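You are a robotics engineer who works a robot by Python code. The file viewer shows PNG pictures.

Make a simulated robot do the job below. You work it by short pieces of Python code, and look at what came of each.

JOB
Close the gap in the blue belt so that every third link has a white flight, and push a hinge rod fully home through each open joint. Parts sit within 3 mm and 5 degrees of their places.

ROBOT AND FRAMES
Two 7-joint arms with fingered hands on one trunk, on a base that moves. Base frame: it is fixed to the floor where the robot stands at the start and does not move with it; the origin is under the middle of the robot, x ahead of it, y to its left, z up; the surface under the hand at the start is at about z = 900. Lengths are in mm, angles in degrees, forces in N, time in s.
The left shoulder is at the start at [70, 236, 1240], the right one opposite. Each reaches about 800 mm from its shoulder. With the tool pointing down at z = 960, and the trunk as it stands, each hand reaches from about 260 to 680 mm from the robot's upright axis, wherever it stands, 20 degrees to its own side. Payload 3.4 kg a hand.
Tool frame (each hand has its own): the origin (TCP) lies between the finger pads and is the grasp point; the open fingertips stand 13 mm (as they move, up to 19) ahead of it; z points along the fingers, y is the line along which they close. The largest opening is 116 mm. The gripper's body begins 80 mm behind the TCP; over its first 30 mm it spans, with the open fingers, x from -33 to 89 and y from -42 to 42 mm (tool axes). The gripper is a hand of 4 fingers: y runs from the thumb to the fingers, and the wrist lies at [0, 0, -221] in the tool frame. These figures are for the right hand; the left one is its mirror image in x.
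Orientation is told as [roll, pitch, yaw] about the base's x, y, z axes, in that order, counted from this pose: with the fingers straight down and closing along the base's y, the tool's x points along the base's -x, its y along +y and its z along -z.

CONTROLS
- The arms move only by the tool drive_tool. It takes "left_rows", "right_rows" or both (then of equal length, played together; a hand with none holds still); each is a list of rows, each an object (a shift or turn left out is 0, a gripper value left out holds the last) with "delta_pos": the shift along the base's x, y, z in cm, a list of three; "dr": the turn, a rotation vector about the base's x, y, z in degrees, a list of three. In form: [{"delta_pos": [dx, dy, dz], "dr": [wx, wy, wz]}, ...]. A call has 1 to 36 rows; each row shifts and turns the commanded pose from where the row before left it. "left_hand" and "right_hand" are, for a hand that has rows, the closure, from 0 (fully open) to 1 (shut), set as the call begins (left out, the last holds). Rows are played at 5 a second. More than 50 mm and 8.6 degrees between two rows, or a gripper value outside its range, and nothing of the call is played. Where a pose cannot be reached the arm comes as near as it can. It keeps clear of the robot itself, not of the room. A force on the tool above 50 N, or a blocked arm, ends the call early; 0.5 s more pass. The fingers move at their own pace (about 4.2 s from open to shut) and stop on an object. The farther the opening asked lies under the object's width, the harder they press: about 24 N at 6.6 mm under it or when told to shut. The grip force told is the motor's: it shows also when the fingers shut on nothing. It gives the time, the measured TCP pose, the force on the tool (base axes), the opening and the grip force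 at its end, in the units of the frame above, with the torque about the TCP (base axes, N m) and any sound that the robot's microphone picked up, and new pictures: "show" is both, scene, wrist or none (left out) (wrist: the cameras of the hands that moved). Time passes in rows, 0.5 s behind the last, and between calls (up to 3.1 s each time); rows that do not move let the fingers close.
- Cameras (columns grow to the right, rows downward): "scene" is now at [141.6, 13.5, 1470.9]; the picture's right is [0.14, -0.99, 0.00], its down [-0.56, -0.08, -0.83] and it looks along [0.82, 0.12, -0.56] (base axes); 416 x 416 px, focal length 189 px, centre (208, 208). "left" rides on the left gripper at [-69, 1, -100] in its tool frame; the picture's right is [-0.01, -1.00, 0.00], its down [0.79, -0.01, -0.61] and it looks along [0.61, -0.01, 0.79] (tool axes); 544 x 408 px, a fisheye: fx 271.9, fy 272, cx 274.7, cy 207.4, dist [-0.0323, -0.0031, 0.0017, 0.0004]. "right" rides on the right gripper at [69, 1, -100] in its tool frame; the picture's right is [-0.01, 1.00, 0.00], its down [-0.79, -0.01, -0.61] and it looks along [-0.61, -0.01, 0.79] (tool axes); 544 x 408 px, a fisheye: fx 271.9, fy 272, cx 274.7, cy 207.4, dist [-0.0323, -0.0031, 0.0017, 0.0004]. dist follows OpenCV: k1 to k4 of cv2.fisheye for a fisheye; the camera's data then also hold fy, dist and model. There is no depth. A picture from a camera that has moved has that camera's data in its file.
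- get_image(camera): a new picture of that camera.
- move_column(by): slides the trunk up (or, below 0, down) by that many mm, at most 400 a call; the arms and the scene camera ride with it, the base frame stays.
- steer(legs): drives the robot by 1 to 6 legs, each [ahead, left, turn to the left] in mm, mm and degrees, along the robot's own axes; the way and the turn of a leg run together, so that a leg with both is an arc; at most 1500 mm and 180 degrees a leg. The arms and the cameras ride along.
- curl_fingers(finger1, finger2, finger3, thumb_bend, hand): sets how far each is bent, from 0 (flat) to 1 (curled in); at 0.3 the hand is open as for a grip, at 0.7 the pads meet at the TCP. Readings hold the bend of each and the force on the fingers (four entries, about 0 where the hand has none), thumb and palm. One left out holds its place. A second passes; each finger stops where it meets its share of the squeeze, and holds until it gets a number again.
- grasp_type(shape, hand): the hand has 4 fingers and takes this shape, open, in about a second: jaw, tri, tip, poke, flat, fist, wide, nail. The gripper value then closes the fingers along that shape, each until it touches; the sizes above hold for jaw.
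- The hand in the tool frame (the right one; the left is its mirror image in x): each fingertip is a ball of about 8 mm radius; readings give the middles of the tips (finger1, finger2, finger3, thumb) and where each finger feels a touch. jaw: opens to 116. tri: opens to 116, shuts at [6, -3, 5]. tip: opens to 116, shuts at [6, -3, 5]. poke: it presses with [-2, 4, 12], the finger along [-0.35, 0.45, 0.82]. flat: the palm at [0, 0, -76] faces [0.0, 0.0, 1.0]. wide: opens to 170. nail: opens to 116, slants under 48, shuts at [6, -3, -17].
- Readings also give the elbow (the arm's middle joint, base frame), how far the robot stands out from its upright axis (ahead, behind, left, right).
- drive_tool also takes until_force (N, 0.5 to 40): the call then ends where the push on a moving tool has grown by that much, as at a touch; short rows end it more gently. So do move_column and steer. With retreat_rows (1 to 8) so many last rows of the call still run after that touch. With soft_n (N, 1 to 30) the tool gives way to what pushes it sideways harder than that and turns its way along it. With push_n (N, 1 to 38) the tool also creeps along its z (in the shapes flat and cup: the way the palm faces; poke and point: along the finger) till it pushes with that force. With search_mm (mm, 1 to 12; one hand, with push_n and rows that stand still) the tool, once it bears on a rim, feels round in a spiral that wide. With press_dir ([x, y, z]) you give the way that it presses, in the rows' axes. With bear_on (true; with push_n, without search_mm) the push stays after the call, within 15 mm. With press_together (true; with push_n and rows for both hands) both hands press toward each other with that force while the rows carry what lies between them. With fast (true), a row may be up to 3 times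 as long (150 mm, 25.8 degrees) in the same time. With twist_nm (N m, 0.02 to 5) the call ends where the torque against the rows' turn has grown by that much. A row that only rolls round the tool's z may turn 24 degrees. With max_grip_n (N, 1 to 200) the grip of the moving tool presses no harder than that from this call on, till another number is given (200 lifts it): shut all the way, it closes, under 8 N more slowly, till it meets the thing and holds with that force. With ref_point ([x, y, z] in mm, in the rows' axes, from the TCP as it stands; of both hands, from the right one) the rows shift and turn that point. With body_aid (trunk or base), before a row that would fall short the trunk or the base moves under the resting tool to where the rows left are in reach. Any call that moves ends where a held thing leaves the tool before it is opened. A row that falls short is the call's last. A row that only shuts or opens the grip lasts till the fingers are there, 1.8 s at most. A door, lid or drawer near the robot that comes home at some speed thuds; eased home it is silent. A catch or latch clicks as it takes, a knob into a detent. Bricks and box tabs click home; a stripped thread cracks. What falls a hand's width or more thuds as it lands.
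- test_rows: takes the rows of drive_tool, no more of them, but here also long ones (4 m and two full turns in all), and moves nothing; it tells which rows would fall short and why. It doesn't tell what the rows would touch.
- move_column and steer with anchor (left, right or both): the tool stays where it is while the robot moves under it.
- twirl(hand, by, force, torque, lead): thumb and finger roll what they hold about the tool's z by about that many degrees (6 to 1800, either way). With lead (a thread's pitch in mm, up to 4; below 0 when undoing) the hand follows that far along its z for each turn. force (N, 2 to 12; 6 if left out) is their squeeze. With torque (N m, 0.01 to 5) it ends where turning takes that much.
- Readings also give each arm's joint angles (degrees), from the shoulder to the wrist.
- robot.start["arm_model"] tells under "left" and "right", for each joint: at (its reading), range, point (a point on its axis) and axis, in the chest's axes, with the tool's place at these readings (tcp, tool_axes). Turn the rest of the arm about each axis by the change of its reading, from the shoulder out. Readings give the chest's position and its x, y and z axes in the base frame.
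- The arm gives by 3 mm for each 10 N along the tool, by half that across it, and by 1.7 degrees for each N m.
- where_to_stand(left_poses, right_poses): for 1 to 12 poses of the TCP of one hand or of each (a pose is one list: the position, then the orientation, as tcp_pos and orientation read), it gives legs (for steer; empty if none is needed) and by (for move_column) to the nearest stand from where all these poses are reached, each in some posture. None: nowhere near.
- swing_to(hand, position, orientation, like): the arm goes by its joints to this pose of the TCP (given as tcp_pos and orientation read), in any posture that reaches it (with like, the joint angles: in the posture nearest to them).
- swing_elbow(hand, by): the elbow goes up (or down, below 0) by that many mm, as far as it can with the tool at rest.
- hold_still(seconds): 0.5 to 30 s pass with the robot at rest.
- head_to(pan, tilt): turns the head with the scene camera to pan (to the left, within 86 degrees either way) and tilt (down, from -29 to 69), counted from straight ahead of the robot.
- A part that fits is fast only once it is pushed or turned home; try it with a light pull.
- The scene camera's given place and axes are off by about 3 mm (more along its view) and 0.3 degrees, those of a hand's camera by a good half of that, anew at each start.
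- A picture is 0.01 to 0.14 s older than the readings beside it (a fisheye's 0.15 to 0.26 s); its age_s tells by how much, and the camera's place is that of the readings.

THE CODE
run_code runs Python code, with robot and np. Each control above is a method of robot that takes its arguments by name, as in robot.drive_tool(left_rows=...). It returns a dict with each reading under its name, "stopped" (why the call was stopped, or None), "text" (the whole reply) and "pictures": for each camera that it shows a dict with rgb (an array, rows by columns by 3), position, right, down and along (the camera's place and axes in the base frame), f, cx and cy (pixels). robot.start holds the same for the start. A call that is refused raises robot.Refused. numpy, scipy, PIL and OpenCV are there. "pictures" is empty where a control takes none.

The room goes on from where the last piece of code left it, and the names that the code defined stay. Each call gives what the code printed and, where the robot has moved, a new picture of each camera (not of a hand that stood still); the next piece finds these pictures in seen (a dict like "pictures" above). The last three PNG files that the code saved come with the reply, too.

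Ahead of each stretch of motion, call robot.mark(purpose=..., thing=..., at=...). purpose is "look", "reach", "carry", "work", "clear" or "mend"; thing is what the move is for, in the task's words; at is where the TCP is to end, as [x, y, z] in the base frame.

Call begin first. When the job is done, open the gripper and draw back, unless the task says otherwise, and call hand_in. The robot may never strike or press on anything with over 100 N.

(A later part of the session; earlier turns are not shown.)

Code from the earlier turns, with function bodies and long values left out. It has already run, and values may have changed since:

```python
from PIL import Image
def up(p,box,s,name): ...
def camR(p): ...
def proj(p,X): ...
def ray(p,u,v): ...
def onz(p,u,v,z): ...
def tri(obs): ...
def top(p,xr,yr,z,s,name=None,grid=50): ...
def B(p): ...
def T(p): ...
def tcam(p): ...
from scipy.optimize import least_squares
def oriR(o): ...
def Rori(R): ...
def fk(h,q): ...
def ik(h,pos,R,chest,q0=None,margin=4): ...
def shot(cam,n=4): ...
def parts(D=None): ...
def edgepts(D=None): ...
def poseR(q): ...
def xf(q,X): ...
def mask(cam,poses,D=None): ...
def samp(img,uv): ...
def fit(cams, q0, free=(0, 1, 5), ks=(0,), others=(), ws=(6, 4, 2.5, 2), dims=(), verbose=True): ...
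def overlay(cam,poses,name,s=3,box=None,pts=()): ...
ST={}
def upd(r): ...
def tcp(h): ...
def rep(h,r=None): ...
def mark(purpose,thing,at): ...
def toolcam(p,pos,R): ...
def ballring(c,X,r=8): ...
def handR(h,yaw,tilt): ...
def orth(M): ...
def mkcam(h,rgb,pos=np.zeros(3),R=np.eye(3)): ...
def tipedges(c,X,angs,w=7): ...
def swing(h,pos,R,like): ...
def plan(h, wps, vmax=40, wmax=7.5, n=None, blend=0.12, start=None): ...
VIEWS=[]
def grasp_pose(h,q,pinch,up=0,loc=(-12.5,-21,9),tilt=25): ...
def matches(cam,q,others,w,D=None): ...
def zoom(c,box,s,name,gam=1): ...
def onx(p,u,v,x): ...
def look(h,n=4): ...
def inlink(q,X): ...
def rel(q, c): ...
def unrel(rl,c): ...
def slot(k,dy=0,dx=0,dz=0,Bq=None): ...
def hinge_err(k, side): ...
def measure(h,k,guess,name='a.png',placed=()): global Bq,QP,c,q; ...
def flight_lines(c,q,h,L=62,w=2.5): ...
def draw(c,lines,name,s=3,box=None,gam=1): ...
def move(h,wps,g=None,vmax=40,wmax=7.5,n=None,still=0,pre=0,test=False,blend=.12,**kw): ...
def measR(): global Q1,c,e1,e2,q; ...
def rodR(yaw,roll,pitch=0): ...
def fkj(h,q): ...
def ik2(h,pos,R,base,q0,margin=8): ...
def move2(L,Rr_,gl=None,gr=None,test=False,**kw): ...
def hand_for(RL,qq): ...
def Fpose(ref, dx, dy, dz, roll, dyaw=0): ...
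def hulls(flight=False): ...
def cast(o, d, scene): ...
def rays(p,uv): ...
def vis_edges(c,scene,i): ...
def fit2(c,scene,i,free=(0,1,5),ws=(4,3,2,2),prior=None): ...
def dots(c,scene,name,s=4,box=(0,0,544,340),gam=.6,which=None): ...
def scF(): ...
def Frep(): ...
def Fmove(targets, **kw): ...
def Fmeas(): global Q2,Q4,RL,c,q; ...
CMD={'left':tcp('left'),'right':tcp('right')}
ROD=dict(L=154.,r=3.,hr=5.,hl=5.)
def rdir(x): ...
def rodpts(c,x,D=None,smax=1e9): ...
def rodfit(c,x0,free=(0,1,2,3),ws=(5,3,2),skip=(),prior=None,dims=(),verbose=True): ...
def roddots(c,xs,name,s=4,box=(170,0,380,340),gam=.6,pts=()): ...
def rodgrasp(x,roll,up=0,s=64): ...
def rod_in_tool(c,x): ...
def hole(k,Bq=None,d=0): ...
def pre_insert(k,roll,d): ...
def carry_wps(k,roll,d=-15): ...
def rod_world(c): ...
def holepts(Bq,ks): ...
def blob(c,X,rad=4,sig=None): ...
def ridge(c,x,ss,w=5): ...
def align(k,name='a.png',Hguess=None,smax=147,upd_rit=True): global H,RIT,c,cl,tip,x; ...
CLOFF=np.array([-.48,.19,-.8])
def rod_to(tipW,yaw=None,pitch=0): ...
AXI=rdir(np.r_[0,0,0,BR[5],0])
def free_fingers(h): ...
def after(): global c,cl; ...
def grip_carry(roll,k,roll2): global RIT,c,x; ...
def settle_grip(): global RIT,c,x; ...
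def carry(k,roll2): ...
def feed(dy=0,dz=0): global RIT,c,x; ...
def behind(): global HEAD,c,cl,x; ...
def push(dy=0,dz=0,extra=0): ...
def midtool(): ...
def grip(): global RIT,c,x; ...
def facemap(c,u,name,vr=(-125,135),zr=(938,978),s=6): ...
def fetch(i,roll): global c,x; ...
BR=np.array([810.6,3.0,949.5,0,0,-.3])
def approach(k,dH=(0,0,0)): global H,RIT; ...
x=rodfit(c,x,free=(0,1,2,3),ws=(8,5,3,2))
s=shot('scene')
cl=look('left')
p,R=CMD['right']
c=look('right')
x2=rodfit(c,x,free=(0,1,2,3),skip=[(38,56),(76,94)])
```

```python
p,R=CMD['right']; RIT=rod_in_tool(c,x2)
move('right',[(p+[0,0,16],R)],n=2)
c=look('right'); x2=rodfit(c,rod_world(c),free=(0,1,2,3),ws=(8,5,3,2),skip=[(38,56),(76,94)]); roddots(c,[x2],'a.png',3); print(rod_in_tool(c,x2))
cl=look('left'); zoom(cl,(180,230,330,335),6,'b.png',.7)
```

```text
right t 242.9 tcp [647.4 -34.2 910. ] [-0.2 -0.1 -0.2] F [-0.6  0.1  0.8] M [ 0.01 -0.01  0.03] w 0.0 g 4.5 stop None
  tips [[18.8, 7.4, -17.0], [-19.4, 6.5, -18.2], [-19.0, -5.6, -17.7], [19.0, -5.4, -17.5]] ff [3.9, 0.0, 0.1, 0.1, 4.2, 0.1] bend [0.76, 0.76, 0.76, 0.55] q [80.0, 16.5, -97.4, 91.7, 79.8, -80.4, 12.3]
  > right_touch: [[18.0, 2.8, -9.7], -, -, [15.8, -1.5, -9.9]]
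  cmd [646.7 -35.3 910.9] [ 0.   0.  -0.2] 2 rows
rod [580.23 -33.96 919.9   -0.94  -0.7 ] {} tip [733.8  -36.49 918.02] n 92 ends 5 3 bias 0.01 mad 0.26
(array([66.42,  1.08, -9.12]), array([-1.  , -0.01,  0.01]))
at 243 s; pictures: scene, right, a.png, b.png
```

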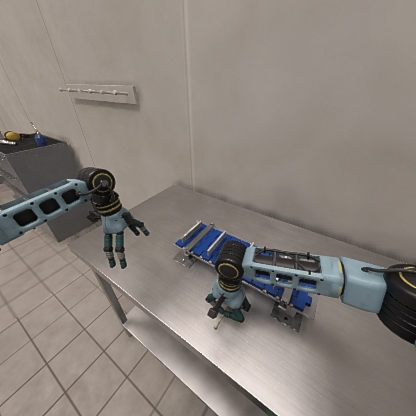

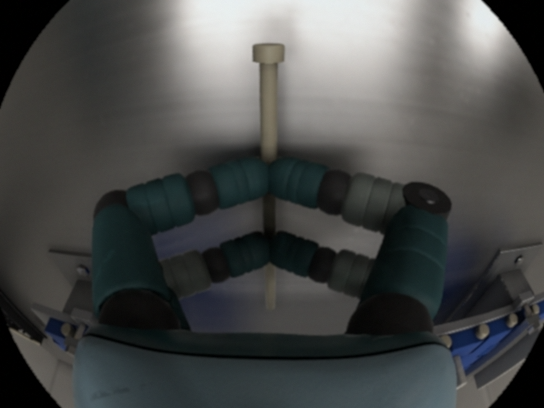

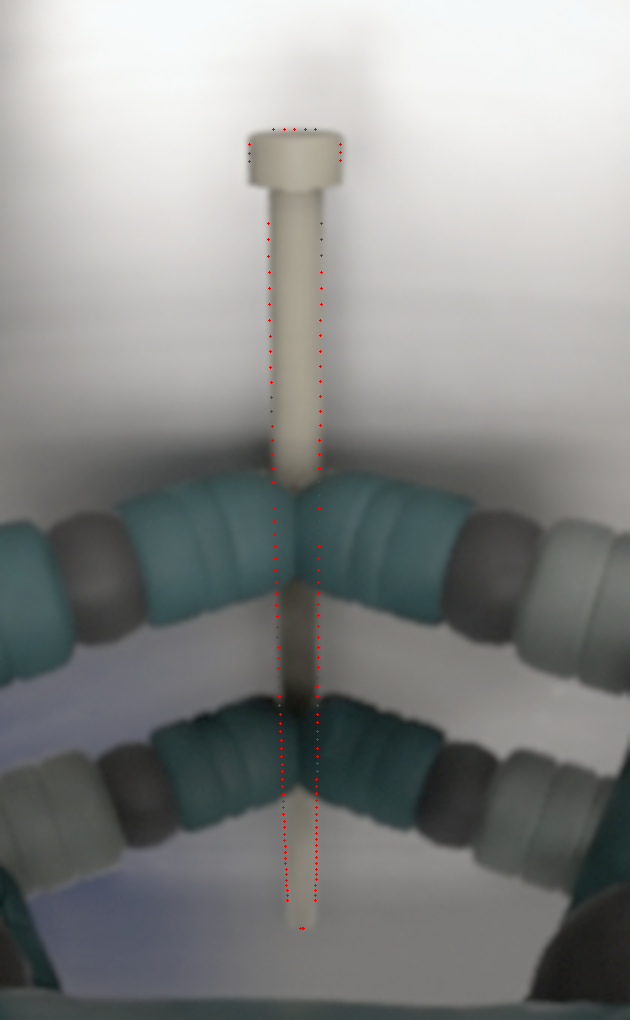

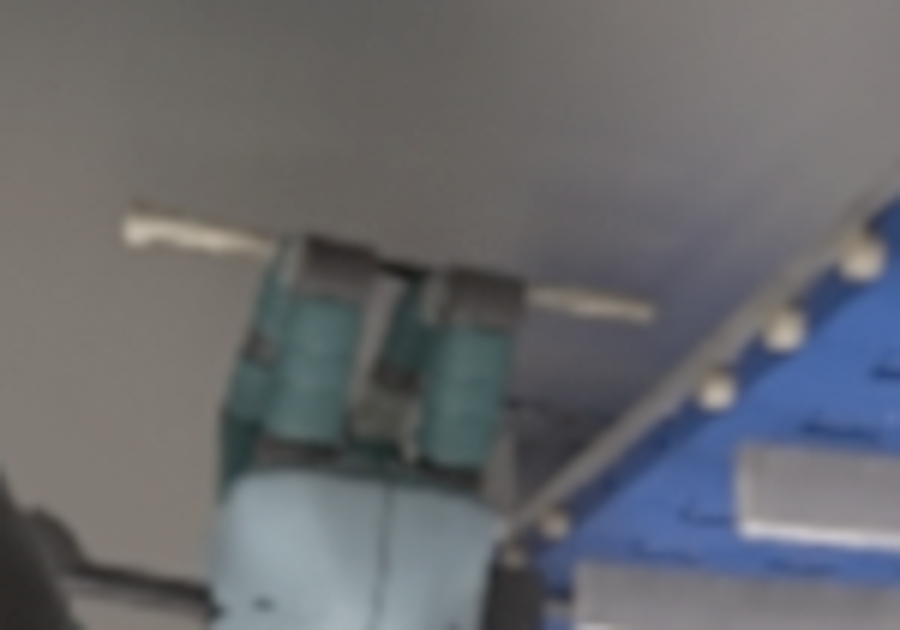

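```python
def fit2(x0,smax=147):
    global c,cl
    c=look('right'); cl=look('left'); cl['position']=cl['position']+CLOFF
    x=rodfit(c,x0,free=(0,1,2,3),skip=[(36,56),(74,94)],verbose=False); x1=x.copy()
    S_=np.array([0,5,40,80,120,153.6]); uv0=proj(c,x[:3]+rdir(x)*S_[:,None])
    for it in range(2):
        Rg_=ridge(cl,x,list(np.arange(8,36,3))+list(np.arange(118,smax,3)),5 if it==0 else 2.5)
        def f(z):
            uv=proj(c,z[:3]+rdir(z)*S_[:,None]); return np.r_[(uv-uv0)[:,0]*3,(uv-uv0)[0,1]*3,(uv-uv0)[-1,1]*1,[(proj(cl,z[:3]+rdir(z)*s)-t)@n for s,t,n in Rg_]]
        s=least_squares(f,x,loss='soft_l1',f_scale=.3); x=s.x
    print(x.round(2),'tip',(x[:3]+rdir(x)*ROD['L']).round(1),len(Rg_),np.median(abs(s.fun)).round(2),s.fun[7].round(2),rod_in_tool(c,x)); return x
x=fit2(x2)
r=upd(robot.get_image(camera='right')); rep('right')
```

```text
[580.19 -33.96 920.66  -0.94  -1.75] tip [733.7 -36.5 916. ] 20 0.1 -2.94 (array([66.46,  1.07, -9.88]), array([-1.  , -0.01,  0.03]))
right t 242.9 tcp [647.4 -34.2 910. ] [-0.2 -0.1 -0.2] F [-0.6  0.1  0.8] M [ 0.01 -0.01  0.03] w 0.0 g 4.5 stop None
  tips [[18.8, 7.4, -17.0], [-19.4, 6.5, -18.2], [-19.0, -5.6, -17.7], [19.0, -5.4, -17.5]] ff [3.9, 0.0, 0.1, 0.1, 4.2, 0.1] bend [0.76, 0.76, 0.76, 0.55] q [80.0, 16.5, -97.4, 91.7, 79.8, -80.4, 12.3]
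at 243 s; pictures: none, as the robot has not moved
```

```python
p,R=CMD['right']; RIT=rod_in_tool(c,x)
mark('carry','hinge rod',[630,-35,948])
move('right',[(p+[-18,0,4],R)],vmax=8)
c=look('right'); x=fit2(rod_world(c)); roddots(c,[x],'a.png',3); zoom(cl,(180,230,330,335),6,'b.png',.7)
```

```text
right t 244.1 tcp [630.7 -35.6 914.7] [-0.3 -0.2 -0.2] F [-0.  -0.6  0.6] M [ 0.   -0.03 -0.05] w 0.0 g 4.7 stop None
  tips [[18.8, 7.4, -17.0], [-19.4, 6.5, -18.2], [-19.0, -5.6, -17.7], [19.0, -5.4, -17.5]] ff [4.0, 0.0, 0.0, 0.0, 4.2, 0.1] bend [0.76, 0.76, 0.76, 0.55] q [80.1, 16.2, -97.3, 94.6, 79.3, -81.1, 15.5]
  > right_touch: [[17.8, 3.1, -9.7], -, -, [16.4, -2.9, -10.1]]
  cmd [628.7 -35.3 914.9] [ 0.   0.  -0.2] 4 rows
[562.19 -33.9  925.23  -0.97  -1.8 ] tip [715.7 -36.5 920.4] 20 0.07 -2.63 (array([ 66.44,   1.12, -10.57]), array([-1.  , -0.01,  0.03]))
at 244 s; pictures: scene, right, a.png, b.png
```

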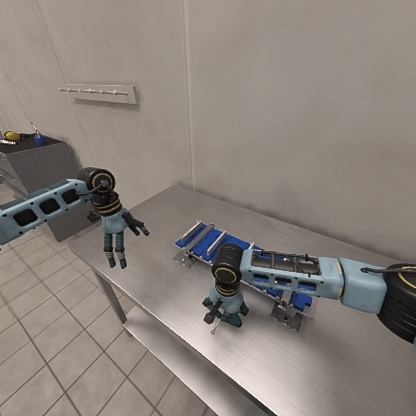

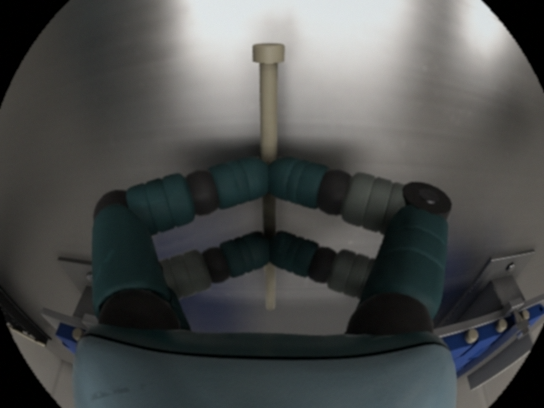

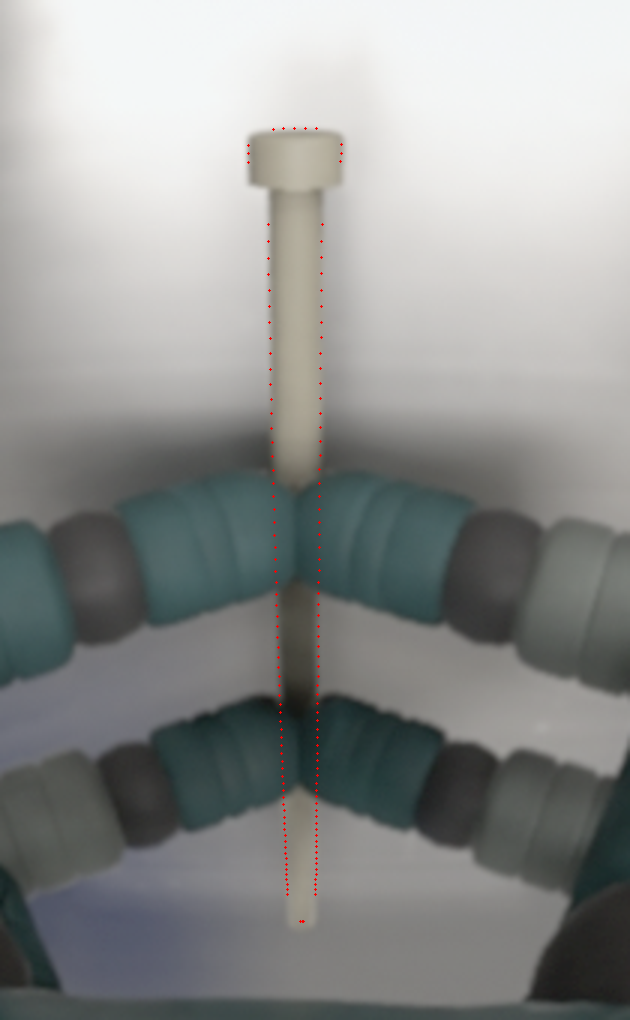

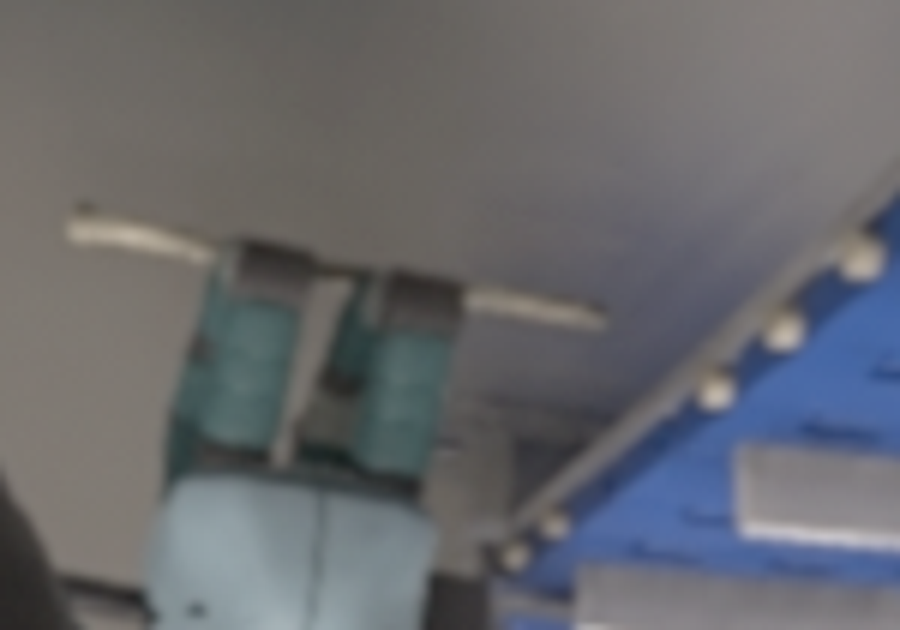

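```python
tip=x[:3]+rdir(x)*ROD['L']; RIT=rod_in_tool(c,x); H=np.array([735.3,-35.5,956.8])
p,R=rod_to(H-AXI*13,pitch=-.3); p0,R0_=CMD['right']
mark('carry','hinge rod',p)
move('right',[(p-AXI*5+[0,0,-3],R),(p,R)],vmax=9,still=1,blend=.1)
align(-1,Hguess=H)
```

```text
right t 245.6 tcp [636.4 -35.4 947.4] [ 0.1 -1.4  0.2] F [-0.4 -1.  -0.1] M [0.   0.02 0.02] w 0.0 g 5.2 stop None
  tips [[18.4, 7.8, -17.9], [-19.4, 6.5, -18.2], [-19.0, -5.6, -17.7], [19.0, -5.4, -17.5]] ff [4.4, 0.0, 0.1, 0.0, 4.8, 0.0] bend [0.76, 0.76, 0.76, 0.55] q [83.0, 17.2, -94.7, 96.9, 81.0, -84.3, 15.5]
  > right_touch: [[17.7, 3.4, -9.7], -, -, [16.4, -2.2, -10.1]]
  cmd [635.4 -35.3 949. ] [-0.  -1.5  0.5] 7 rows
hole [736.15 -35.34 959.66] res [array([ 0.2, -1.2]), array([0.2, 0.5])] shift [ 0.82 -0.33  1.58] 
rod [568.88 -34.36 957.71  -0.64  -0.57] n 22 mad 0.02 (from hand only: z tip 956.3) 
tip-hole [-13.68  -0.75  -3.46] line at face [ 0.  -0.9 -3.6]
at 246 s; pictures: scene, right, a.png
```

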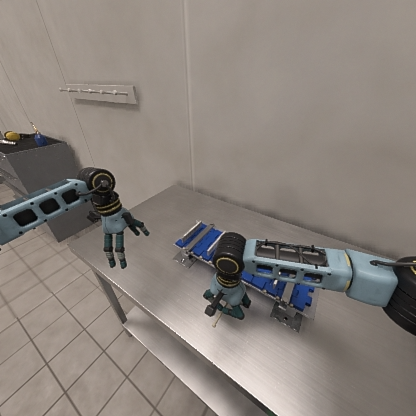

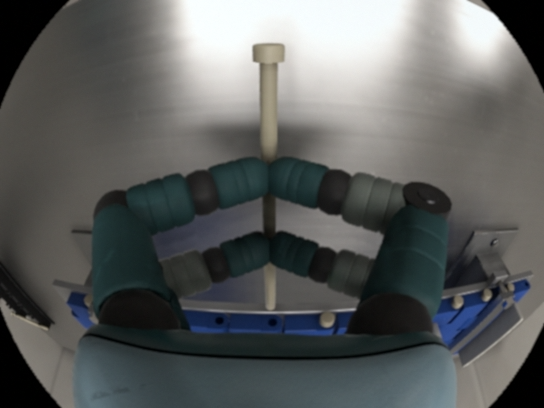

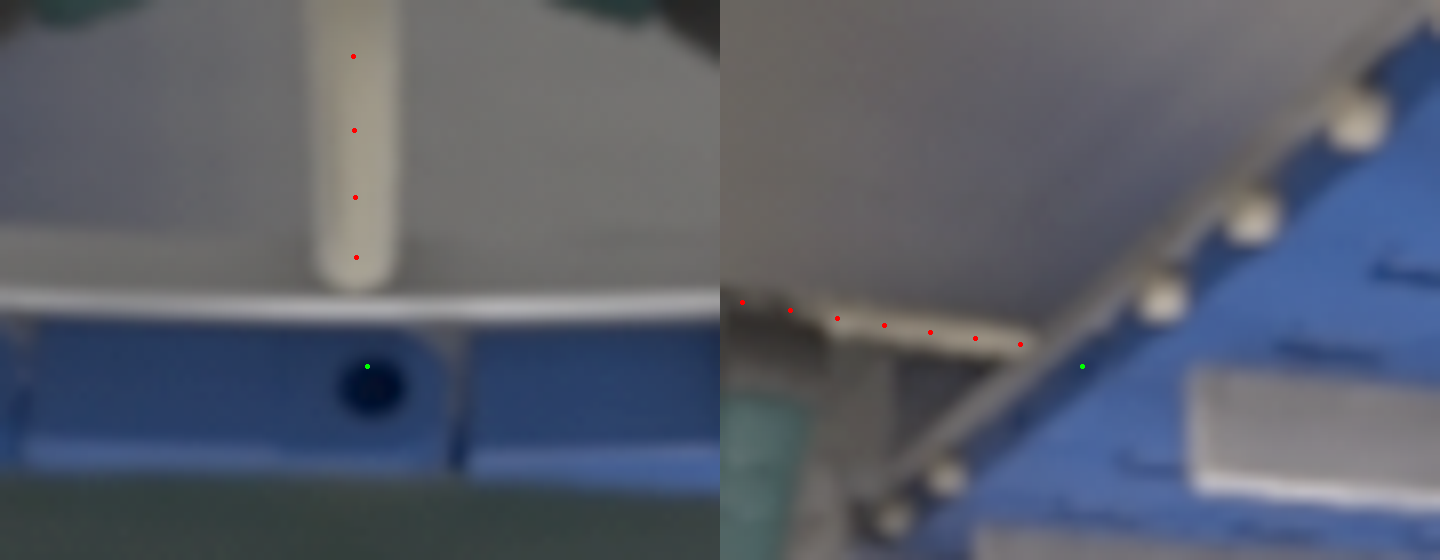

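```python
for i,v in enumerate(VIEWS[-14:]): print(i-14,v['h'],v['tp'].round(1),v['read'][0].round(1),Rori(v['tR']).round(2))
print(CLOFF)
c=look('right',8); cl=look('left',8); cl['position']=cl['position']+CLOFF
zoom(c,(200,280,350,340),9,'a.png',.7); zoom(cl,(180,255,310,335),10,'b.png',.7)
print(blob(c,H,7))
```

```text
-14 left [ 590.2  276.3 1045.4] [ 587.8  278.9 1045. ] [  0.   10.3 110.5]
-13 right [646.7 -35.3 935. ] [646.3 -35.4 936. ] [-0.3 -0.1 -0.2]
-12 left [ 590.2  276.3 1045.4] [ 587.8  278.9 1045. ] [  0.   10.3 110.5]
-11 right [646.7 -35.3 892.9] [646.6 -35.  892.9] [-0.3 -0.1 -0.2]
-10 right [646.7 -35.3 894.9] [647.3 -35.3 894.9] [-0.2  0.  -0.2]
-9 right [646.7 -35.3 910.9] [647.4 -34.2 910. ] [-0.2 -0.1 -0.2]
-8 left [ 590.2  276.3 1045.4] [ 587.8  279.  1045. ] [ -0.1  10.3 110.6]
-7 right [646.7 -35.3 910.9] [647.4 -34.2 910. ] [-0.2 -0.1 -0.2]
-6 left [ 590.2  276.3 1045.4] [ 587.8  279.  1045. ] [ -0.1  10.3 110.6]
-5 right [628.7 -35.3 914.9] [630.7 -35.6 914.7] [-0.3 -0.2 -0.2]
-4 right [628.7 -35.3 914.9] [630.7 -35.6 914.7] [-0.3 -0.2 -0.2]
-3 left [ 590.2  276.3 1045.4] [ 587.7  278.9 1045. ] [ -0.1  10.3 110.6]
-2 right [635.4 -35.3 949. ] [636.4 -35.4 947.4] [ 0.1 -1.4  0.2]
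-1 left [ 590.2  276.3 1045.4] [ 587.9  278.9 1045. ] [ -0.1  10.3 110.6]
[-0.48  0.19 -0.8 ]
[272.31 321.81]
at 246 s; pictures: a.png, b.png
```

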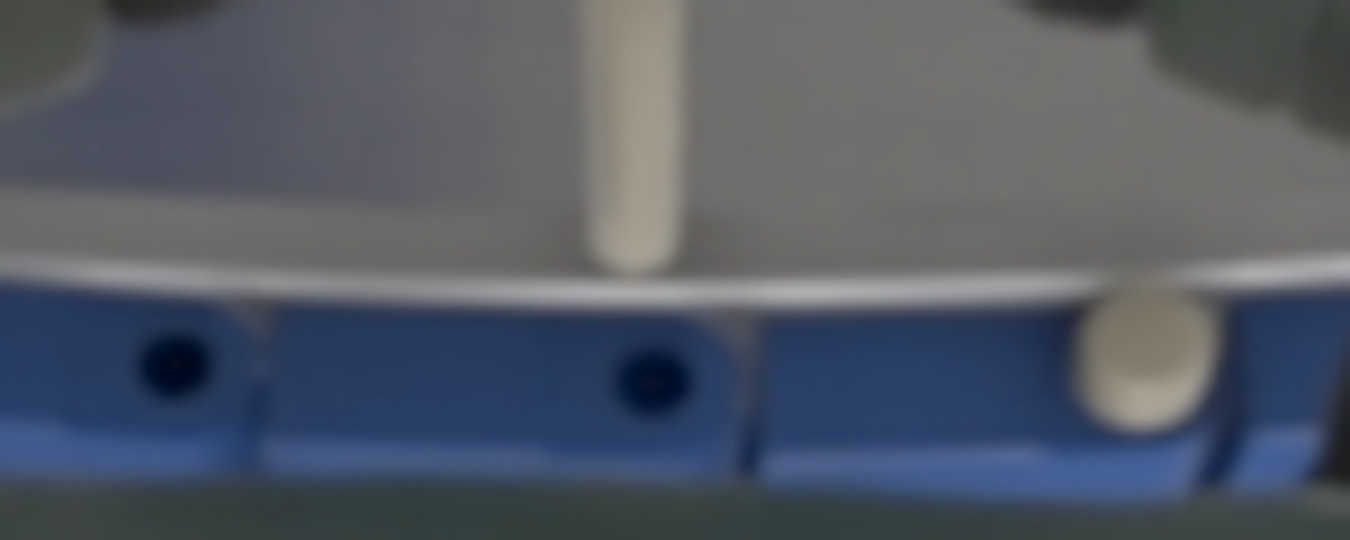

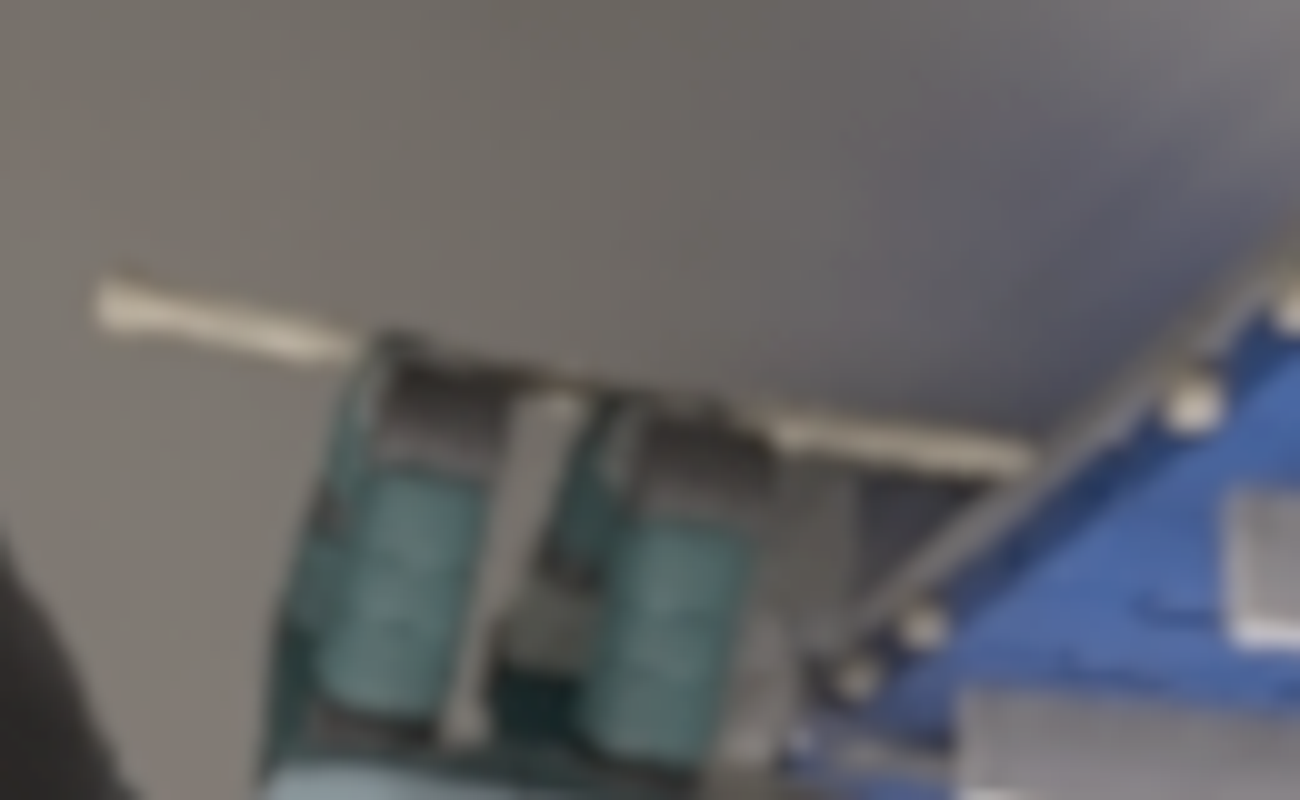

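```python
RIT=rod_in_tool(c,x)
align(-1,Hguess=np.array([736.2,-35.2,959.7]))
cl0=look('left',8); cl0['position']=cl0['position']+CLOFF
for k in (-1,-2): 
    Hk=np.array([735.3,-35.5+38*(k+1),956.8]); print(k,proj(cl0,Hk),blob(cl0,Hk,3))
# seated heads as reference
img=cl0['rgb'].astype(float); f=np.clip(img[...,0]-55,0,None)
for k in (2,1,0,-3,-4):
    Hk=hole(k,d=-2.5); uv=proj(cl0,Hk); yy,xx=np.mgrid[:408,:544]; w=f*(np.hypot(xx-uv[0],yy-uv[1])<5.5); w=np.clip(w-.45*w.max(),0,None)
    print(k,uv.round(2),np.round([(w*xx).sum()/w.sum(),(w*yy).sum()/w.sum()],2))
Rg=ridge(cl0,x,list(np.arange(8,36,4))+list(np.arange(116,150,4)),3)
for s,t,n in Rg: print(s,t.round(2))
```

```text
hole [736.45 -34.73 961.56] res [array([ 0.5, -2.4]), array([0.4, 1. ])] shift [ 1.55 -0.66  3.07] 
rod [568.78 -34.31 959.39  -0.66  -0.57] n 22 mad 0.01 (from hand only: z tip 956.2) 
tip-hole [-14.09  -1.36  -3.7 ] line at face [ 0.   -1.52 -3.84]
-1 [288.66 302.72] [288.81 303.31]
-2 [280.09 310.04] [280.94 309.94]
2 [321.68 271.78] [323.13 273.22]
1 [308.71 283.6 ] [310.27 285.35]
0 [297.41 293.64] [298.97 295.34]
-3 [271.33 315.92] [271.97 317.37]
-4 [264.61 321.47] [265.21 322.35]
8 [193.96 285.59]
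12 [196.53 285.89]
16 [199.04 286.42]
20 [201.56 286.94]
24 [204.04 287.58]
28 [206.55 288.09]
32 [209.06 288.6 ]
116 [260.19 297.7 ]
120 [262.54 297.93]
124 [264.86 298.27]
128 [267.15 298.74]
132 [269.46 298.94]
136 [271.73 299.39]
140 [274.   299.71]
144 [276.27 299.89]
148 [278.53 300.07]
at 246 s; pictures: a.png
```

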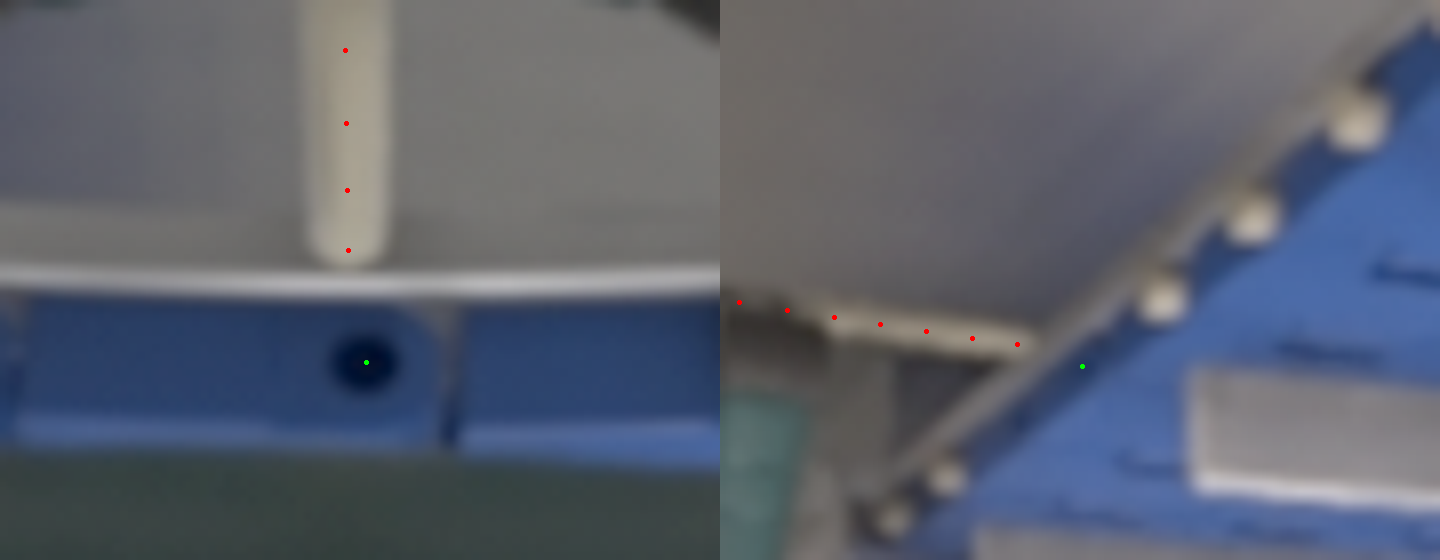

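```python
Hk=H.copy()
RIT=rod_in_tool(c,x); Ht=H+[0,0,-.5]
move('right',[rod_to(Ht-AXI*11,pitch=-.4),rod_to(Ht-AXI*8.5,pitch=-.4)],vmax=4,blend=.02,still=1)
align(-1,Hguess=Hk+[0,0,-1.5])
```

```text
right t 246.6 tcp [642.7 -34.2 950.2] [ 0.  -1.4  0.8] F [-0.6  0.1  0.3] M [-0.01  0.02 -0.01] w 0.0 g 5.0 stop None
  tips [[18.4, 7.8, -17.9], [-19.4, 6.5, -18.2], [-19.0, -5.6, -17.7], [19.0, -5.4, -17.5]] ff [4.2, 0.0, 0.0, 0.0, 5.0, 0.1] bend [0.76, 0.76, 0.76, 0.55] q [83.3, 17.3, -94.4, 95.8, 81.5, -84.6, 13.8]
  > right_touch: [[18.8, 2.6, -10.2], -, -, [15.9, -2.1, -9.5]]
  cmd [641.1 -34.4 952. ] [-0.  -1.7  0.8] 4 rows
hole [737.95 -35.01 958.67] res [array([ 0.3, -1.8]), array([0.3, 0.7])] shift [ 1.23 -0.44  2.24] 
rod [574.29 -34.21 963.6    0.02  -1.49] n 23 mad 0.14 (from hand only: z tip 960.8) 
tip-hole [-10.11   0.85   0.92] line at face [0.   0.85 0.66]
at 247 s; pictures: scene, right, a.png
```

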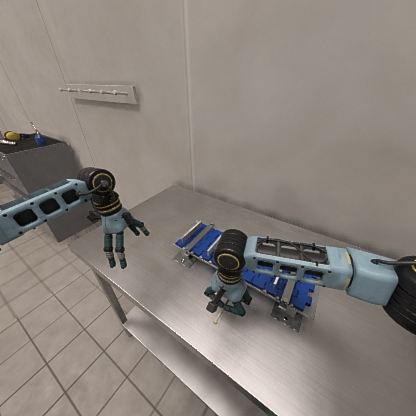

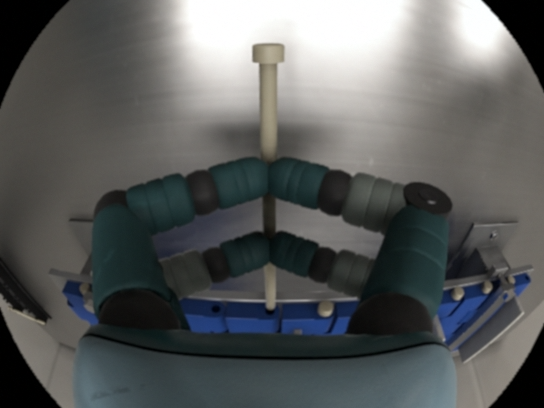

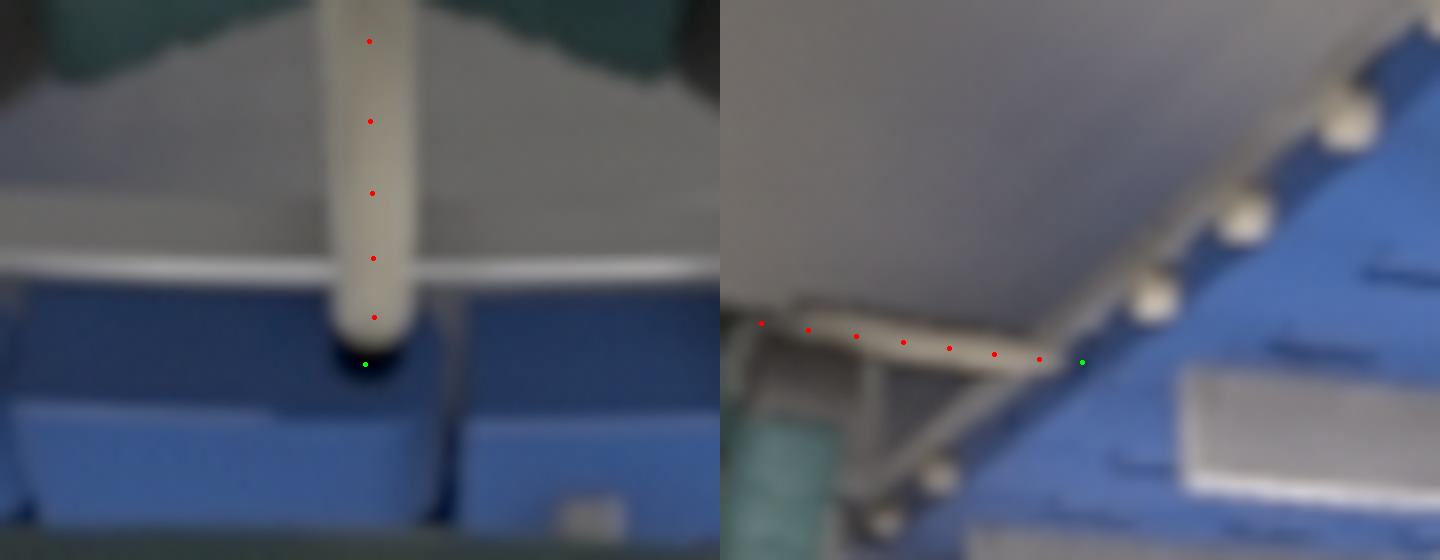

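```python
H=np.array([735.5,-35.3,957.]); RIT=rod_in_tool(c,x); s0=RIT[0][0]; p,R=CMD['right']; dist=696.5-p[0]; d=np.array([0,-.6,.2])
mark('work','hinge rod',p+AXI*dist)
move('right',[(p+d+AXI*3,R),(p+d+AXI*dist,R)],vmax=4.5,until_force=4,blend=.02)
c=look('right'); x=rodfit(c,rod_world(c),free=(0,1,3),skip=[(36,54),(74,160)],ws=(8,5,3,2)); RIT=rod_in_tool(c,x); print('slid',RIT[0][0]-s0)
roddots(c,[x],'c.png',3); cl=look('left'); zoom(cl,(200,255,330,335),8,'b.png',.7)
```

```text
right t 249.9 tcp [698.4 -34.8 949.1] [ 0.2 -1.7  0.8] F [ 0.6 -0.3 -0.1] M [ 0.01 -0.   -0.03] w 0.0 g 4.4 stop None
  tips [[18.4, 7.8, -17.9], [-19.4, 6.5, -18.2], [-19.0, -5.6, -17.7], [19.0, -5.4, -17.5]] ff [4.3, 0.0, 0.0, 0.1, 4.9, 0.1] bend [0.76, 0.76, 0.76, 0.55] q [84.4, 18.2, -94.6, 87.0, 83.3, -83.3, 4.0]
  > right_touch: [[17.0, 3.7, -9.7], -, -, [15.6, -2.2, -10.6]]
  cmd [696.5 -35.3 952.2] [-0.  -1.7  0.8] 14 rows
rod [629.64 -35.39 963.45   0.42  -1.2 ] {} tip [783.2  -34.26 960.24] n 48 ends 5 0 bias -0.23 mad 0.33
slid 0.04830644465504008
at 250 s; pictures: scene, right, c.png, b.png
```

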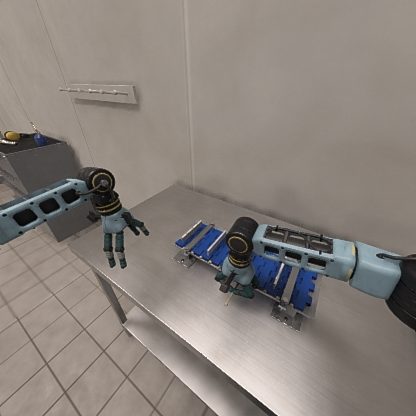

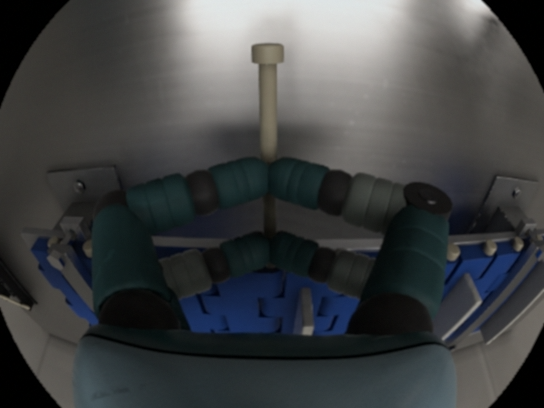

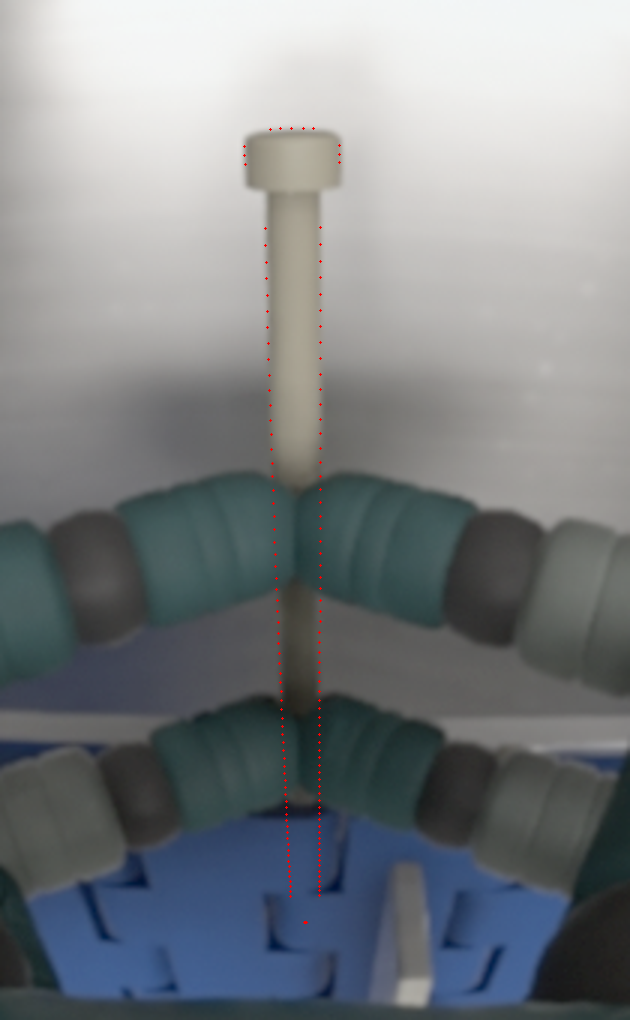

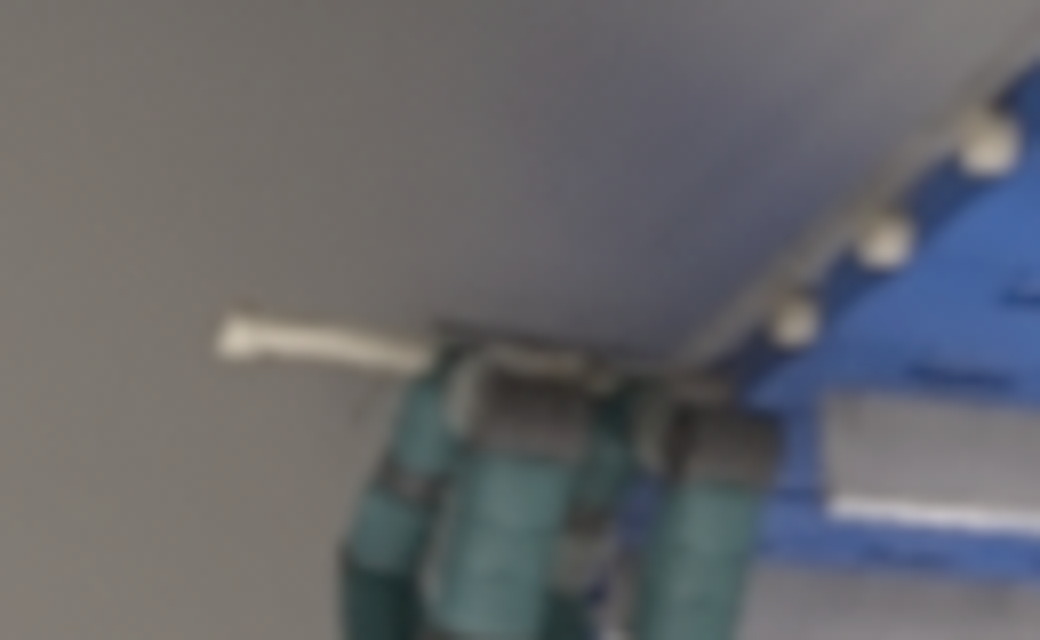

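```python
p,R=CMD['right']; pb=np.array([597.,p[1]+.5,962.5]); Rb=rodR(BR[5],0)
mark('reach','hinge rod head',pb)
move('right',[],g=.82,still=1)
assert free_fingers('right') and ST['right_gripper_width']>16
move('right',[(pb,Rb)],vmax=30)
upd(robot.grasp_type(shape='jaw',hand='right')); rep('right')
c=look('right'); x=rodfit(c,[631,-35,957,-.3,0],free=(0,1,2,3),skip=[(95,160)],ws=(8,5,3,2)); print(rod_in_tool(c,x)); roddots(c,[x],'c.png',4,(190,160,350,340))
```

```text
right t 251.0 tcp [698.4 -34.7 949.2] [ 0.2 -1.8  0.8] F [ 0.1 -0.2 -0.6] M [-0.02 -0.01  0.03] w 20.1 g 0.1 stop None
  tips [[19.3, 18.4, -17.3], [-18.9, 17.9, -16.8], [-19.0, -17.3, -18.0], [18.8, -17.4, -17.3]] ff [0.0, 0.1, 0.1, 0.1, 0.0, 0.1] bend [0.68, 0.68, 0.68, 0.48] q [84.5, 18.2, -94.6, 87.0, 83.2, -83.3, 4.0]
  cmd [696.5 -35.3 952.2] [-0.  -1.7  0.8] 1 rows
right t 252.5 tcp [597.4 -33.8 961.2] [-0.2 -0.2 -0.3] F [ 0.6 -0.  -0.4] M [ 0.03 -0.03  0.04] w 20.2 g 0.1 stop None
  tips [[19.3, 18.4, -17.3], [-18.9, 17.9, -16.8], [-19.0, -17.3, -18.0], [18.8, -17.4, -17.3]] ff [0.0, 0.0, 0.0, 0.0, 0.1, 0.1] bend [0.68, 0.68, 0.68, 0.48] q [84.1, 15.4, -94.1, 101.6, 82.9, -85.8, 22.3]
  cmd [597.  -34.8 962.5] [ 0.   0.  -0.3] 5 rows
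right t 253.4 tcp [597.7 -33.8 961.1] [-0.3 -0.1 -0.2] F [-0.1  0.9  0.4] M [ 0.01 -0.    0.02] w 113.2 g 0.1 stop None
  tips [[19.1, 63.5, 5.1], [-18.8, 64.2, 5.2], [-19.0, -62.2, 4.6], [19.1, -65.3, 3.7]] ff [0.0, 0.1, 0.0, 0.0, 0.1, 0.0] bend [0.32, 0.32, 0.32, 0.31] q [84.1, 15.4, -94.1, 101.5, 83.0, -85.9, 22.2]
rod [631.11 -35.39 956.19   0.38   0.  ] {} tip [784.71 -34.37 956.19] n 95 ends 5 0 bias -0.08 mad 0.18
(array([-34.1 ,  -0.44,   6.37]), array([-1.  ,  0.01,  0.  ]))
at 253 s; pictures: scene, right, c.png
```

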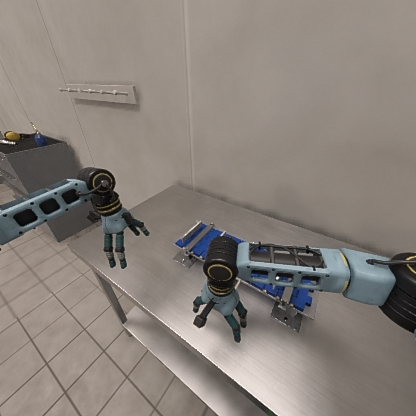

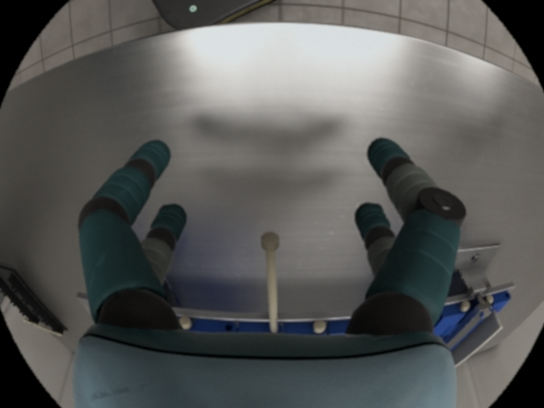

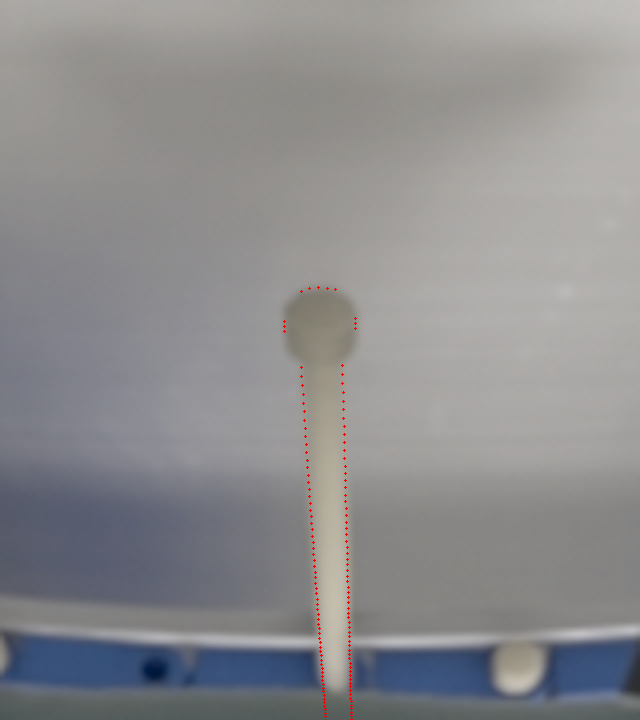

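```python
p,R=CMD['right']
move('right',[(p+[0,-.5,-1.6],R)],g=1,still=14,max_grip_n=10)
if ST['right_gripper_width']>1: move('right',[],g=1,still=1)
c=look('right'); uv=blob(c,c['tp']+c['tR']@[-34,0,4.5],8,3); ct=mkcam('right',c['rgb']); HEAD=onx(ct,*uv,-34); print('head in tool',HEAD)
roddots(c,[],'a.png',5,(190,180,350,340),pts=[c['tp']+c['tR']@HEAD])
```

```text
right t 257.1 tcp [597.  -33.9 958.3] [-0.2 -0.1 -0.2] F [0.8 0.2 0.5] M [0.   0.02 0.04] w 15.9 g 0.0 stop None
  tips [[19.3, 26.4, 4.7], [-19.1, 21.5, 4.8], [-19.8, -16.4, 5.1], [18.7, -12.0, 4.0]] ff [0.0, 0.1, 0.0, 0.1, 0.0, 0.0] bend [0.57, 0.61, 0.64, 0.68] q [83.9, 15.4, -94.2, 101.4, 82.8, -85.7, 22.1]
  cmd [597.  -35.3 960.9] [ 0.   0.  -0.3] 15 rows
right t 258.3 tcp [597.1 -34.  958.3] [-0.2 -0.1 -0.2] F [ 0.1 -0.7  0.1] M [ 0.01 -0.   -0.03] w 0.0 g 3.6 stop None
  tips [[18.4, 7.6, 5.2], [-18.8, 8.0, 6.0], [-18.7, -5.5, 6.5], [18.9, -5.8, 5.5]] ff [0.0, 0.0, 0.0, 0.1, 0.0, 0.0] bend [0.7, 0.7, 0.7, 0.7] q [83.9, 15.4, -94.2, 101.4, 82.8, -85.7, 22.1]
  cmd [597.  -35.3 960.9] [ 0.   0.  -0.3] 1 rows
head in tool [-34.     0.51   5.3 ]
at 259 s; pictures: scene, right, a.png
```

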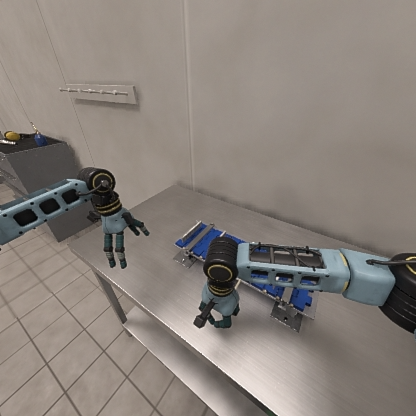

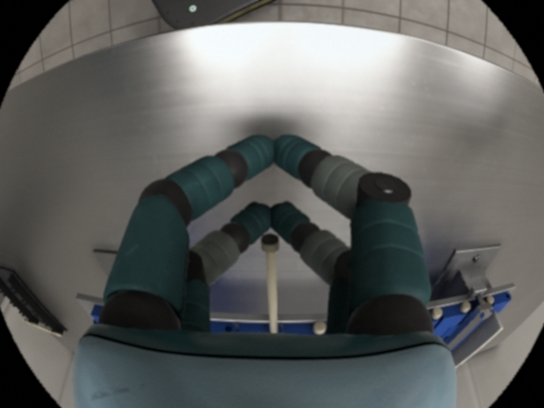

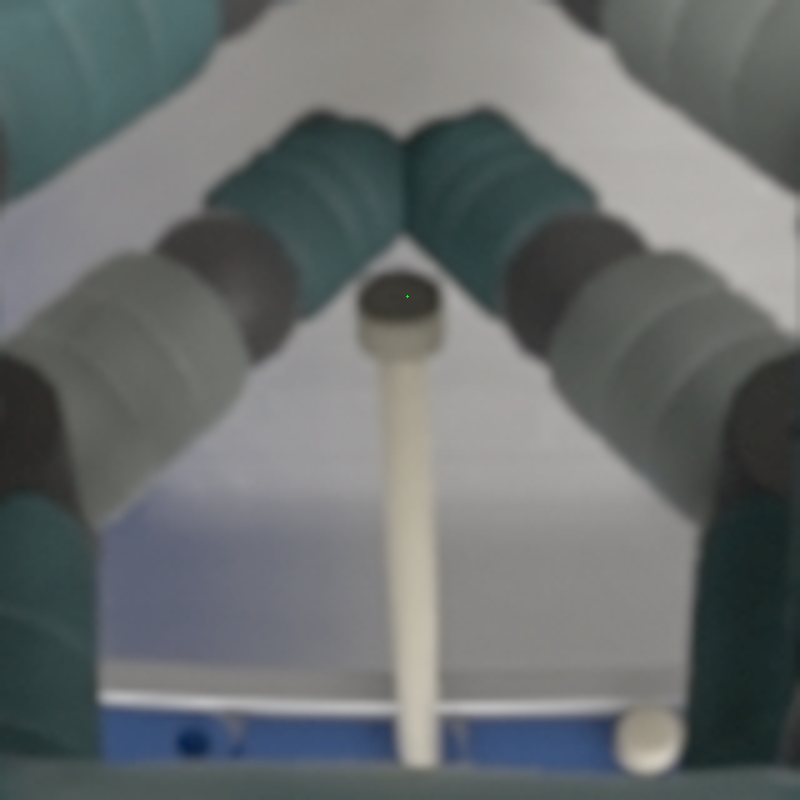

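```python
push(0,0,1.3)
```

```text
right t 264.8 tcp [707.8 -33.  960.4] [-0.3  0.2  0. ] F [-15.5  -0.2  -0.3] M [-0.01  0.07  0.04] w 0.0 g 3.5 stop None
  tips [[18.1, 9.4, 4.1], [-19.6, 6.5, 3.6], [-19.0, -7.0, 3.6], [19.5, -3.7, 4.0]] ff [0.1, 12.1, 4.7, 0.0, 0.0, 0.1] bend [0.7, 0.71, 0.71, 0.7] q [84.3, 17.5, -92.9, 82.4, 85.4, -84.9, 0.6]
  > right_touch: [-, [-22.9, 6.1, 4.2], [-22.2, -2.6, 3.0], -]
  cmd [713.3 -35.9 960.9] [ 0.   0.  -0.3] 25 rows
at 265 s; pictures: scene, right, a.png, b.png
```

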